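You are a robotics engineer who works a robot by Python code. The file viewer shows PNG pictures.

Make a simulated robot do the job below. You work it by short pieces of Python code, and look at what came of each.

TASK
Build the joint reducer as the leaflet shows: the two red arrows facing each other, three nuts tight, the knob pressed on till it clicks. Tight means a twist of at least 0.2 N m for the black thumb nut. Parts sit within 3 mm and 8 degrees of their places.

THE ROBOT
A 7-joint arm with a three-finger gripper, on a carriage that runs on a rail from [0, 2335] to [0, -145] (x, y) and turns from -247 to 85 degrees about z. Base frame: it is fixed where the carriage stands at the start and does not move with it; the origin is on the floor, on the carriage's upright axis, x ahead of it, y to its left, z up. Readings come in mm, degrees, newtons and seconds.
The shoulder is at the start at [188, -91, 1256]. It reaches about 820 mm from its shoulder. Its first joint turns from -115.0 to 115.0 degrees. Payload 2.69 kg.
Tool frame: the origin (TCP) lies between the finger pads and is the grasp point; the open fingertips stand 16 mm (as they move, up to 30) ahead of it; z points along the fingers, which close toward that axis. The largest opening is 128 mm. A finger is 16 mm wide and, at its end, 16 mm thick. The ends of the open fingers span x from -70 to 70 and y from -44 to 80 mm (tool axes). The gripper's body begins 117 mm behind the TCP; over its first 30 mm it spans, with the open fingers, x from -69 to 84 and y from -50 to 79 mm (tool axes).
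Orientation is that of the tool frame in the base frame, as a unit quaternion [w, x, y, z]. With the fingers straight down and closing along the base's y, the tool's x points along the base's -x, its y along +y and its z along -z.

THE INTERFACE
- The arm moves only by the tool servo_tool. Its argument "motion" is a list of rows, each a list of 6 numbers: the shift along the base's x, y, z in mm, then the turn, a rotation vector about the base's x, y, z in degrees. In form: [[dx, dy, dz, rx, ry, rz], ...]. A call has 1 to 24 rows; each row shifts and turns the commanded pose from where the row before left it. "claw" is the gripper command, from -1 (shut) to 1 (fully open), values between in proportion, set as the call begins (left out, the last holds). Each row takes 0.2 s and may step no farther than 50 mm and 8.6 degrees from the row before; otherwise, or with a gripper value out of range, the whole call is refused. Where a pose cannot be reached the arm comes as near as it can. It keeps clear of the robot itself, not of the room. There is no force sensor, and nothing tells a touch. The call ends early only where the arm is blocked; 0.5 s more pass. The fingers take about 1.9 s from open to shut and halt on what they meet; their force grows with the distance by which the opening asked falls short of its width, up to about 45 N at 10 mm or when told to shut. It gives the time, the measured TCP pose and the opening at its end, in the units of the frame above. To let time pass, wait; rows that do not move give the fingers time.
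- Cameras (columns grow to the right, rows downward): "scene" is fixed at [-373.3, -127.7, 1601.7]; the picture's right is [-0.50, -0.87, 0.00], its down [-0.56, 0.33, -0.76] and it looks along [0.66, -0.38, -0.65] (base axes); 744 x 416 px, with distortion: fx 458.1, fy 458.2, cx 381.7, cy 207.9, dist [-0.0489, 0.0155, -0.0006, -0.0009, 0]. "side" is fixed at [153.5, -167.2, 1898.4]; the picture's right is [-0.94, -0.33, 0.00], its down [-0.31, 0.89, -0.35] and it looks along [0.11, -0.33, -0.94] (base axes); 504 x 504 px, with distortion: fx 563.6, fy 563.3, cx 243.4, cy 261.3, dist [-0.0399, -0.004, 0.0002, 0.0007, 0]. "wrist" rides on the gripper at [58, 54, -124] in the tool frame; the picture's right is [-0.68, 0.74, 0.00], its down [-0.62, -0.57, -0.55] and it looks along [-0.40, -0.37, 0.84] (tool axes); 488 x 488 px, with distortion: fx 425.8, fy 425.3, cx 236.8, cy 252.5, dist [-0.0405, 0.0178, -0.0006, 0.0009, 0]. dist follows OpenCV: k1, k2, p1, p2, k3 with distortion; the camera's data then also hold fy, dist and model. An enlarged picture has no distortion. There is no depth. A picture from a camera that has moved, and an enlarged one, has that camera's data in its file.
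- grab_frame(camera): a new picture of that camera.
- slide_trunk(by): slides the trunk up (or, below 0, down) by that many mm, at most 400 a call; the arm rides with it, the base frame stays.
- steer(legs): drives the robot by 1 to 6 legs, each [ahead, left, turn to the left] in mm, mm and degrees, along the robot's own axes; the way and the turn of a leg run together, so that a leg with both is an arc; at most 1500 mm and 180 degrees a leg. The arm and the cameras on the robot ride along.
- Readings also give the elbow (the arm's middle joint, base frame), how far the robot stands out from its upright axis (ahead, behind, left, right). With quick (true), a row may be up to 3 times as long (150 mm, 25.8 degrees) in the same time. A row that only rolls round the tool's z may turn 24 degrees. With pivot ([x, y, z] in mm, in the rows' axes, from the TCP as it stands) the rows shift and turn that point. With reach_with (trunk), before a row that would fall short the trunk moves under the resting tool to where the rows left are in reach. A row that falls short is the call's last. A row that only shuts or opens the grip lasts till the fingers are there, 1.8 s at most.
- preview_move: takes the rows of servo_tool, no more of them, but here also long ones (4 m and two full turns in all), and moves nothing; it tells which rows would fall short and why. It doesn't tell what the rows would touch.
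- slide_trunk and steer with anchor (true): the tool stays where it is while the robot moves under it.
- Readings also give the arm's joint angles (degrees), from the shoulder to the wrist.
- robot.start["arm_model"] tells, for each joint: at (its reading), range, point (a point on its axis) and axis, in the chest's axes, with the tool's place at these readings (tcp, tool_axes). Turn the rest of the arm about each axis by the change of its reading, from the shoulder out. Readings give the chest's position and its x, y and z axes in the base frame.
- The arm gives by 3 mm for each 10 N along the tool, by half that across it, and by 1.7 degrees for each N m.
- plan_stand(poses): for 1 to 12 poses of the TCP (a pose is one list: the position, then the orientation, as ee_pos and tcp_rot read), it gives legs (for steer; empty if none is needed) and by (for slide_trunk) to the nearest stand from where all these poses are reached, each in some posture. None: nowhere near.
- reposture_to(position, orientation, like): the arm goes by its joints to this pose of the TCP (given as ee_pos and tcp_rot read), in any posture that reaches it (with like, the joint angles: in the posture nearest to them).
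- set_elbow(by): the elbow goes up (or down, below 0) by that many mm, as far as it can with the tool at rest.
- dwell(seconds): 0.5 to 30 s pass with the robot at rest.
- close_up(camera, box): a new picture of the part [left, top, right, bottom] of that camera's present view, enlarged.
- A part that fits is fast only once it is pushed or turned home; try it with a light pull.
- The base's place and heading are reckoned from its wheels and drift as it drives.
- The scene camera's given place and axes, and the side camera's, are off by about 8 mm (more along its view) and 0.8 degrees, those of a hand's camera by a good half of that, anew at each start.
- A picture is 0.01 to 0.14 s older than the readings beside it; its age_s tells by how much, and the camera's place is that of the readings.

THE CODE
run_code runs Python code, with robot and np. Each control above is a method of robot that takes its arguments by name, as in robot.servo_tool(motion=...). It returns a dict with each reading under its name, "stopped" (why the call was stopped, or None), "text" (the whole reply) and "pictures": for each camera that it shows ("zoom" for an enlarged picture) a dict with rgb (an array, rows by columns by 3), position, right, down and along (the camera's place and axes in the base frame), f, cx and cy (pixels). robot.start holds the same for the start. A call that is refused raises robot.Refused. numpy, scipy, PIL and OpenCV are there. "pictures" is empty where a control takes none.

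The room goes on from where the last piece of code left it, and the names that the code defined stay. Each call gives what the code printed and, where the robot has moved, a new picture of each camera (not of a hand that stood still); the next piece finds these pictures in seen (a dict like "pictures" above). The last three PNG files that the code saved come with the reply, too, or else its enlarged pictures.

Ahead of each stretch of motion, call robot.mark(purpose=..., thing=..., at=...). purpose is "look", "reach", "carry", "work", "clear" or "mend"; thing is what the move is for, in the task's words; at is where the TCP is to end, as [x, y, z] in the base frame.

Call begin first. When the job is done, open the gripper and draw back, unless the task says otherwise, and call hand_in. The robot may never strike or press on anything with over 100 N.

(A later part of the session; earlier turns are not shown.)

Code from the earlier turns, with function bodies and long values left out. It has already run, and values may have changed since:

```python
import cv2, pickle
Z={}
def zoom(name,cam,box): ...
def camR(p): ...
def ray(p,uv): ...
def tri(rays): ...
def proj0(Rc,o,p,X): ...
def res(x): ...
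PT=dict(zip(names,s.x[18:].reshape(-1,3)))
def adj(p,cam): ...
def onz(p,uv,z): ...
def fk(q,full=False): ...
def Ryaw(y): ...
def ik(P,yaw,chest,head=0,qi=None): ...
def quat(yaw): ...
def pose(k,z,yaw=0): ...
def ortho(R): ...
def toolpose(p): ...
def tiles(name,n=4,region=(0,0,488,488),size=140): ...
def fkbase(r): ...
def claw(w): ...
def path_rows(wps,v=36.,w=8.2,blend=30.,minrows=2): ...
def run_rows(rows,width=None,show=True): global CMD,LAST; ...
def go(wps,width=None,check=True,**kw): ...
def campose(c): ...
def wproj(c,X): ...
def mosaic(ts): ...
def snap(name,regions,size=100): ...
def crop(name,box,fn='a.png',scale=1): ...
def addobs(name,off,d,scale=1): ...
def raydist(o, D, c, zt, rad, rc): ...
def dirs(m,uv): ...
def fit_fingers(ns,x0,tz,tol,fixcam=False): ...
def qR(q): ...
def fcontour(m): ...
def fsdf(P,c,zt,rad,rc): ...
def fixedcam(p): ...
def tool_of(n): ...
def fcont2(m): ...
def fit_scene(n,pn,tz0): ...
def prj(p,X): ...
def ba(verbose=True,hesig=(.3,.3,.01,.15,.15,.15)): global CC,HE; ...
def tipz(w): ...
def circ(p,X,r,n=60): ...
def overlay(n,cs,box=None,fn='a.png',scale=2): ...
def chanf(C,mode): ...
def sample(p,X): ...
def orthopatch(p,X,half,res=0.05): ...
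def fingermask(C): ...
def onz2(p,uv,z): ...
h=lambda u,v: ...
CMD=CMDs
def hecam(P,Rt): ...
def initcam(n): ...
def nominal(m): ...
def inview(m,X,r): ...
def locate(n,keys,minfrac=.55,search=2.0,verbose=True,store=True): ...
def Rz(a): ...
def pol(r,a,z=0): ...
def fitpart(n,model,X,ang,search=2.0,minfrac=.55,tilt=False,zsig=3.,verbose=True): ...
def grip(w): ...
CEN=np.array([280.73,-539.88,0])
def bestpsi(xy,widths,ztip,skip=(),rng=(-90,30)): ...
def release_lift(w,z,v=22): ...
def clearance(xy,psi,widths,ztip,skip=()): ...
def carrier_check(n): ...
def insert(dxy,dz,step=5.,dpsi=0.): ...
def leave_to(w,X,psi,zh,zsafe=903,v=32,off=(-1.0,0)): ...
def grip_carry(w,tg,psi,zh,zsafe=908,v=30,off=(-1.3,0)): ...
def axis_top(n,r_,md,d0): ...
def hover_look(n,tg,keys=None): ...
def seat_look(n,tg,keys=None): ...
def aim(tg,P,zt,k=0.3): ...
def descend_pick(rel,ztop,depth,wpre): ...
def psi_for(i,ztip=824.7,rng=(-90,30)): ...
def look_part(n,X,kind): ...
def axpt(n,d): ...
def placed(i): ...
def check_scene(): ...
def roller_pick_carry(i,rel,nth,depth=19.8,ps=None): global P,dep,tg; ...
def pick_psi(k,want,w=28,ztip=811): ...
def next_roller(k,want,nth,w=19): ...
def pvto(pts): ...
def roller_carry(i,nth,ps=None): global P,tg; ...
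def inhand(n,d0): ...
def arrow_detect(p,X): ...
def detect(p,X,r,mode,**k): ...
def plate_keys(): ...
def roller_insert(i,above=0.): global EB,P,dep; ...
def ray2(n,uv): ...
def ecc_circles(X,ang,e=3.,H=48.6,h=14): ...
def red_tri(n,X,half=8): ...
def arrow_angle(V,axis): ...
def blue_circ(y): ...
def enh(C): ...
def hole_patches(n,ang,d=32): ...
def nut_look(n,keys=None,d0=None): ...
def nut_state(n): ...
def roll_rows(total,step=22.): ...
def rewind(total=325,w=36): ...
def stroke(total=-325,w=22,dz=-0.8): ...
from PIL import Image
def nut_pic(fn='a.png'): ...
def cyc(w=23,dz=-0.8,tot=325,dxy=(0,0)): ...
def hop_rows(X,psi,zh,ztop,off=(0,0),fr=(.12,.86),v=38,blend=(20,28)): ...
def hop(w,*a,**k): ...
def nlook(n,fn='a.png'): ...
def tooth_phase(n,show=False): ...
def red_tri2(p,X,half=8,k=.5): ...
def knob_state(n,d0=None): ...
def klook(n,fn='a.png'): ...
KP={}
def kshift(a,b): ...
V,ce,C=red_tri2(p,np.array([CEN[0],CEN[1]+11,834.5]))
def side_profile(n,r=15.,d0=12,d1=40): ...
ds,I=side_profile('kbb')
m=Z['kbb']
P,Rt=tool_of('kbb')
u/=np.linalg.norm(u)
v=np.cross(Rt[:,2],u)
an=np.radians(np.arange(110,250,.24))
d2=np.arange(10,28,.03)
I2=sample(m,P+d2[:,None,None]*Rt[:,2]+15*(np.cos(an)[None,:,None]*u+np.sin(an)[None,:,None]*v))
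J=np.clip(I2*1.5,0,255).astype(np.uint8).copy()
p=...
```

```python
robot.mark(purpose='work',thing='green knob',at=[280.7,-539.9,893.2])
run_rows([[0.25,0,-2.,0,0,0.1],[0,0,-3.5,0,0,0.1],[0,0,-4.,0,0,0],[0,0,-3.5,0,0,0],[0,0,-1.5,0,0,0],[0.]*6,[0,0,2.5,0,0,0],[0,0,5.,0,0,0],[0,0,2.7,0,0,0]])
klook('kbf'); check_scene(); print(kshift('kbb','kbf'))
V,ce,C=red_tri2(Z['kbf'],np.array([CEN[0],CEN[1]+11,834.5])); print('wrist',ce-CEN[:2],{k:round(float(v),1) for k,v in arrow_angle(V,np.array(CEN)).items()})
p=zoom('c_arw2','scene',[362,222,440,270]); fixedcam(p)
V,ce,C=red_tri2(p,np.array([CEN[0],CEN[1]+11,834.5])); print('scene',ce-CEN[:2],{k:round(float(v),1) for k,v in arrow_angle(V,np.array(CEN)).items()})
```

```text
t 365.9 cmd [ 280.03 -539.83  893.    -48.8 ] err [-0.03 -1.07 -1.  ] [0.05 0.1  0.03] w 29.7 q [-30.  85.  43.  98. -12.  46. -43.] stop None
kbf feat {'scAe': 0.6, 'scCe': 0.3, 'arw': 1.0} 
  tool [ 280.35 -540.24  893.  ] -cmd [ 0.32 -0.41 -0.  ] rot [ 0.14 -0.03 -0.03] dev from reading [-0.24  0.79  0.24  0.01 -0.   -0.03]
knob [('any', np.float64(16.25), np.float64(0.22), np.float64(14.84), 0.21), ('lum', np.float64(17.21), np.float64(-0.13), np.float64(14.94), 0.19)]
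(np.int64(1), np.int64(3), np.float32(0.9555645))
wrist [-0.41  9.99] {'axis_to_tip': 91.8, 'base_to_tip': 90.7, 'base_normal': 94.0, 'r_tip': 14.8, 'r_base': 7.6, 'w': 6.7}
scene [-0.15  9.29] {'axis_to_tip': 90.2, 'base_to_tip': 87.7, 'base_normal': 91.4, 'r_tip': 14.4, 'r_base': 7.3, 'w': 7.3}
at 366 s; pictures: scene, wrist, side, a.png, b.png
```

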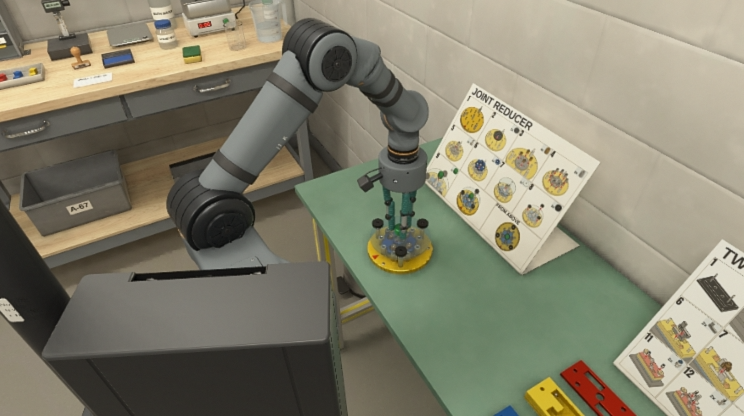

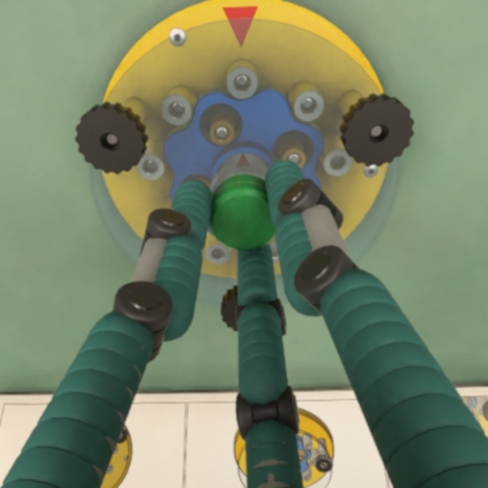

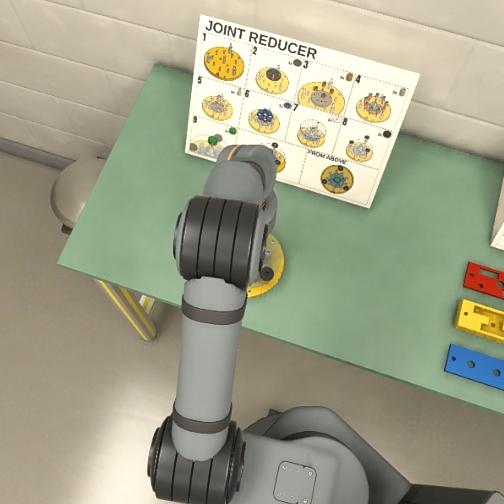

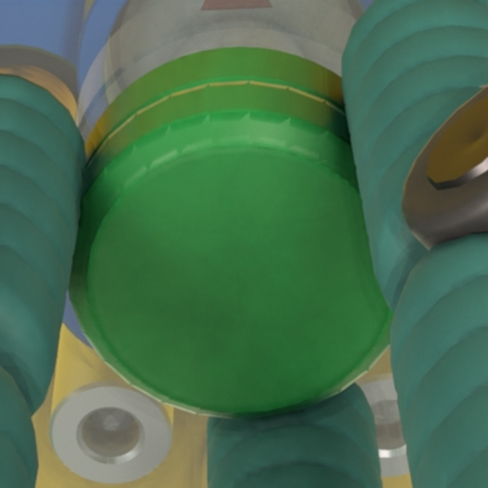

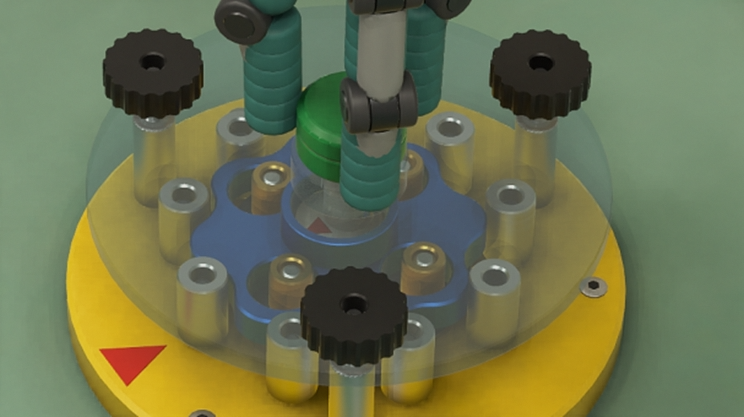

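```python
rows=[[0.]*6]+path_rows([[CMD[0],CMD[1],960,CMD[3]],[395,-500,1010,CMD[3]]],v=32,blend=[35])
pv=robot.preview_move(motion=rows)['text']; print(len(rows),pv); assert 'every row is in reach' in pv
robot.mark(purpose='clear',thing='green knob',at=[395,-500,1010])
run_rows(rows,width=50)
check_scene()
p=zoom('c_top2','side',[203,215,290,302]); Image.fromarray(p['rgb']).save('a.png')
for cam,box in (('side',[215,230,280,300]),('scene',[362,222,440,270])):
    p=zoom('c_fin_'+cam,cam,box); fixedcam(p)
    try:
        V,ce,C=red_tri2(p,np.array([CEN[0],CEN[1]+11,834.5])); print(cam,ce-CEN[:2],{k:round(float(v),1) for k,v in arrow_angle(V,np.array(CEN)).items()})
    except Exception as e: print(cam,e)
```

```text
10 every row is in reach
t 368.7 cmd [ 395.  -500.  1010.   -48.8] err [-0.1  0.9 -1. ] [-0.06  0.15  0.03] w 49.7 q [-32.  69.  30.  88. -20.  72. -33.] stop None
side [0.23 9.91] {'axis_to_tip': 88.9, 'base_to_tip': 89.0, 'base_normal': 91.2, 'r_tip': 15.1, 'r_base': 7.5, 'w': 6.7}
scene [0.13 9.5 ] {'axis_to_tip': 88.7, 'base_to_tip': 85.3, 'base_normal': 90.0, 'r_tip': 14.1, 'r_base': 7.6, 'w': 7.8}
at 369 s; pictures: scene, wrist, side, b.png, a.png
```

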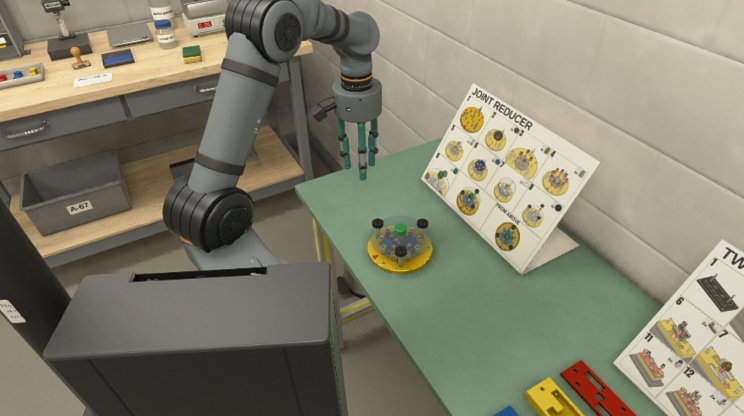

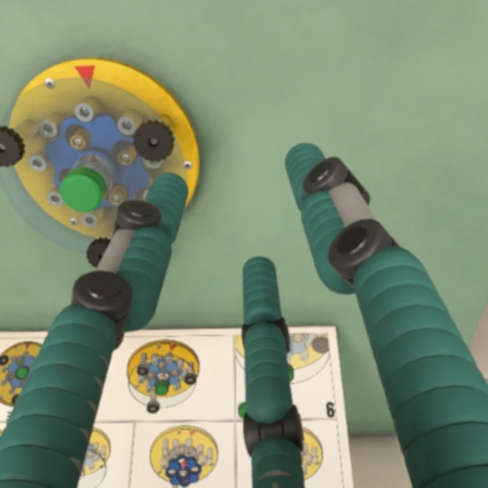

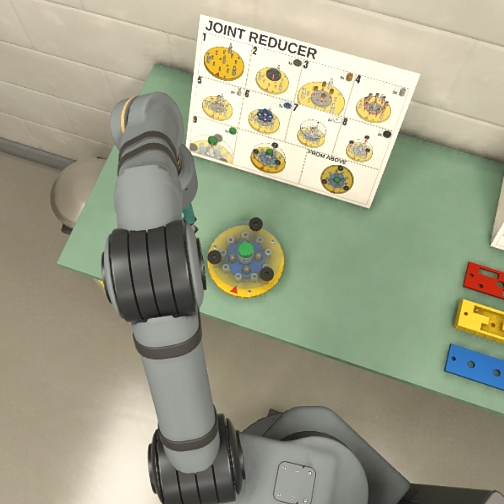

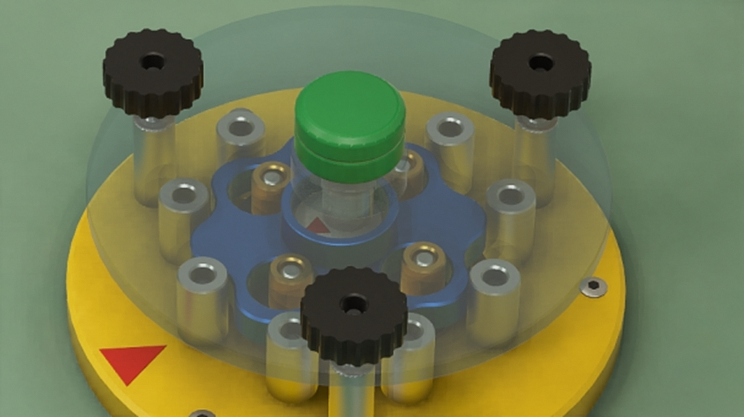

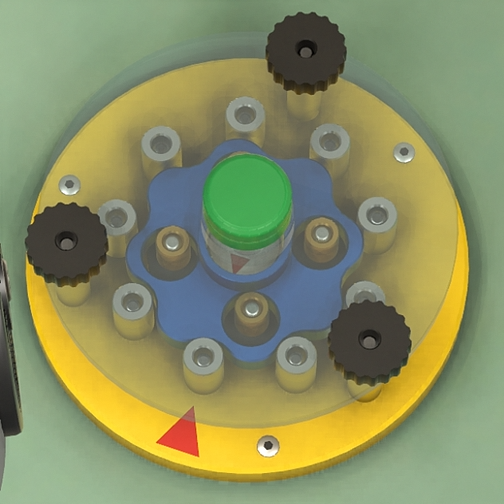

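```python
p=zoom('c_fv','side',[238,128,300,190]); Image.fromarray(p['rgb']).save('a.png')
a=robot.close_up(camera='wrist',box=[0,50,210,280])['pictures']['zoom']['rgb']; Image.fromarray(a).save('b.png')
s0=robot.start['pictures']['scene']['rgb']; s1=robot.grab_frame(camera='scene')['pictures']['scene']['rgb']
Image.fromarray(np.vstack([s0,s1])).save('c.png')
```

```text
at 369 s; pictures: a.png, b.png, c.png
```

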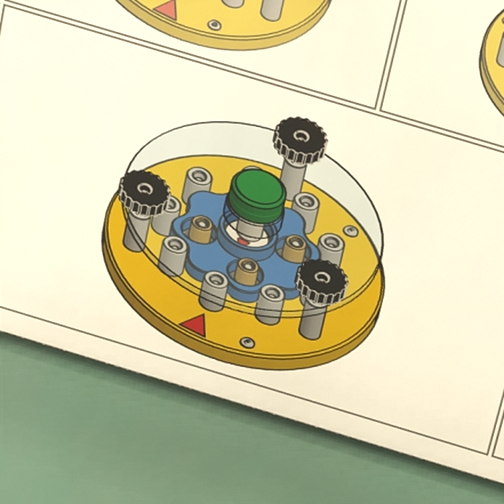

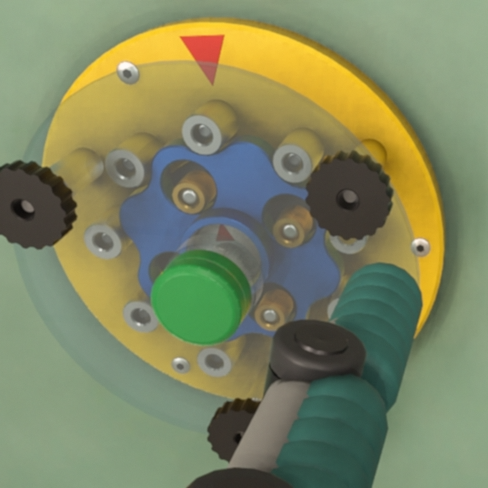

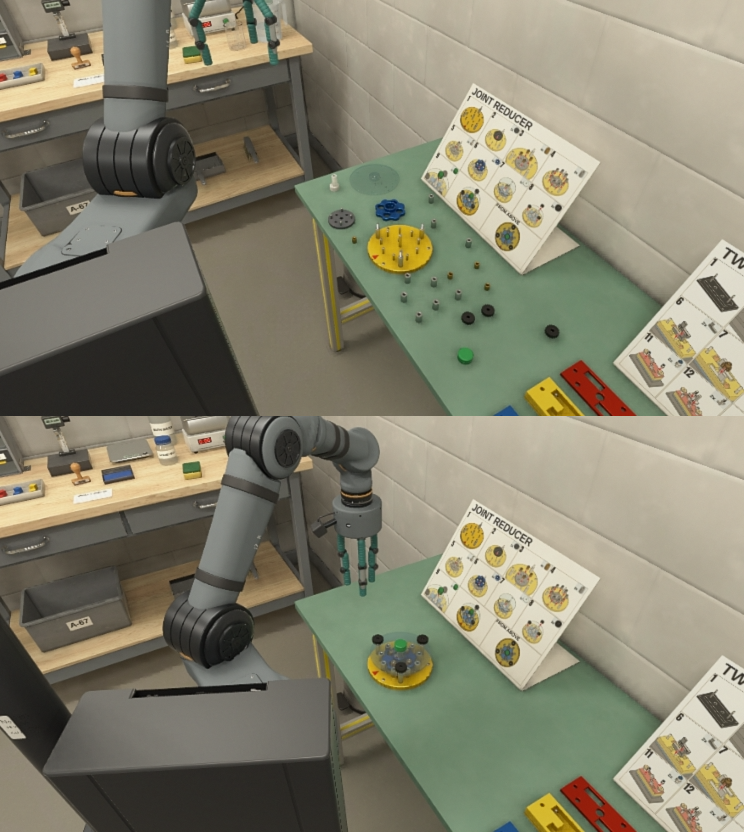

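Request:
hand_in()

```text
Handed in.
```

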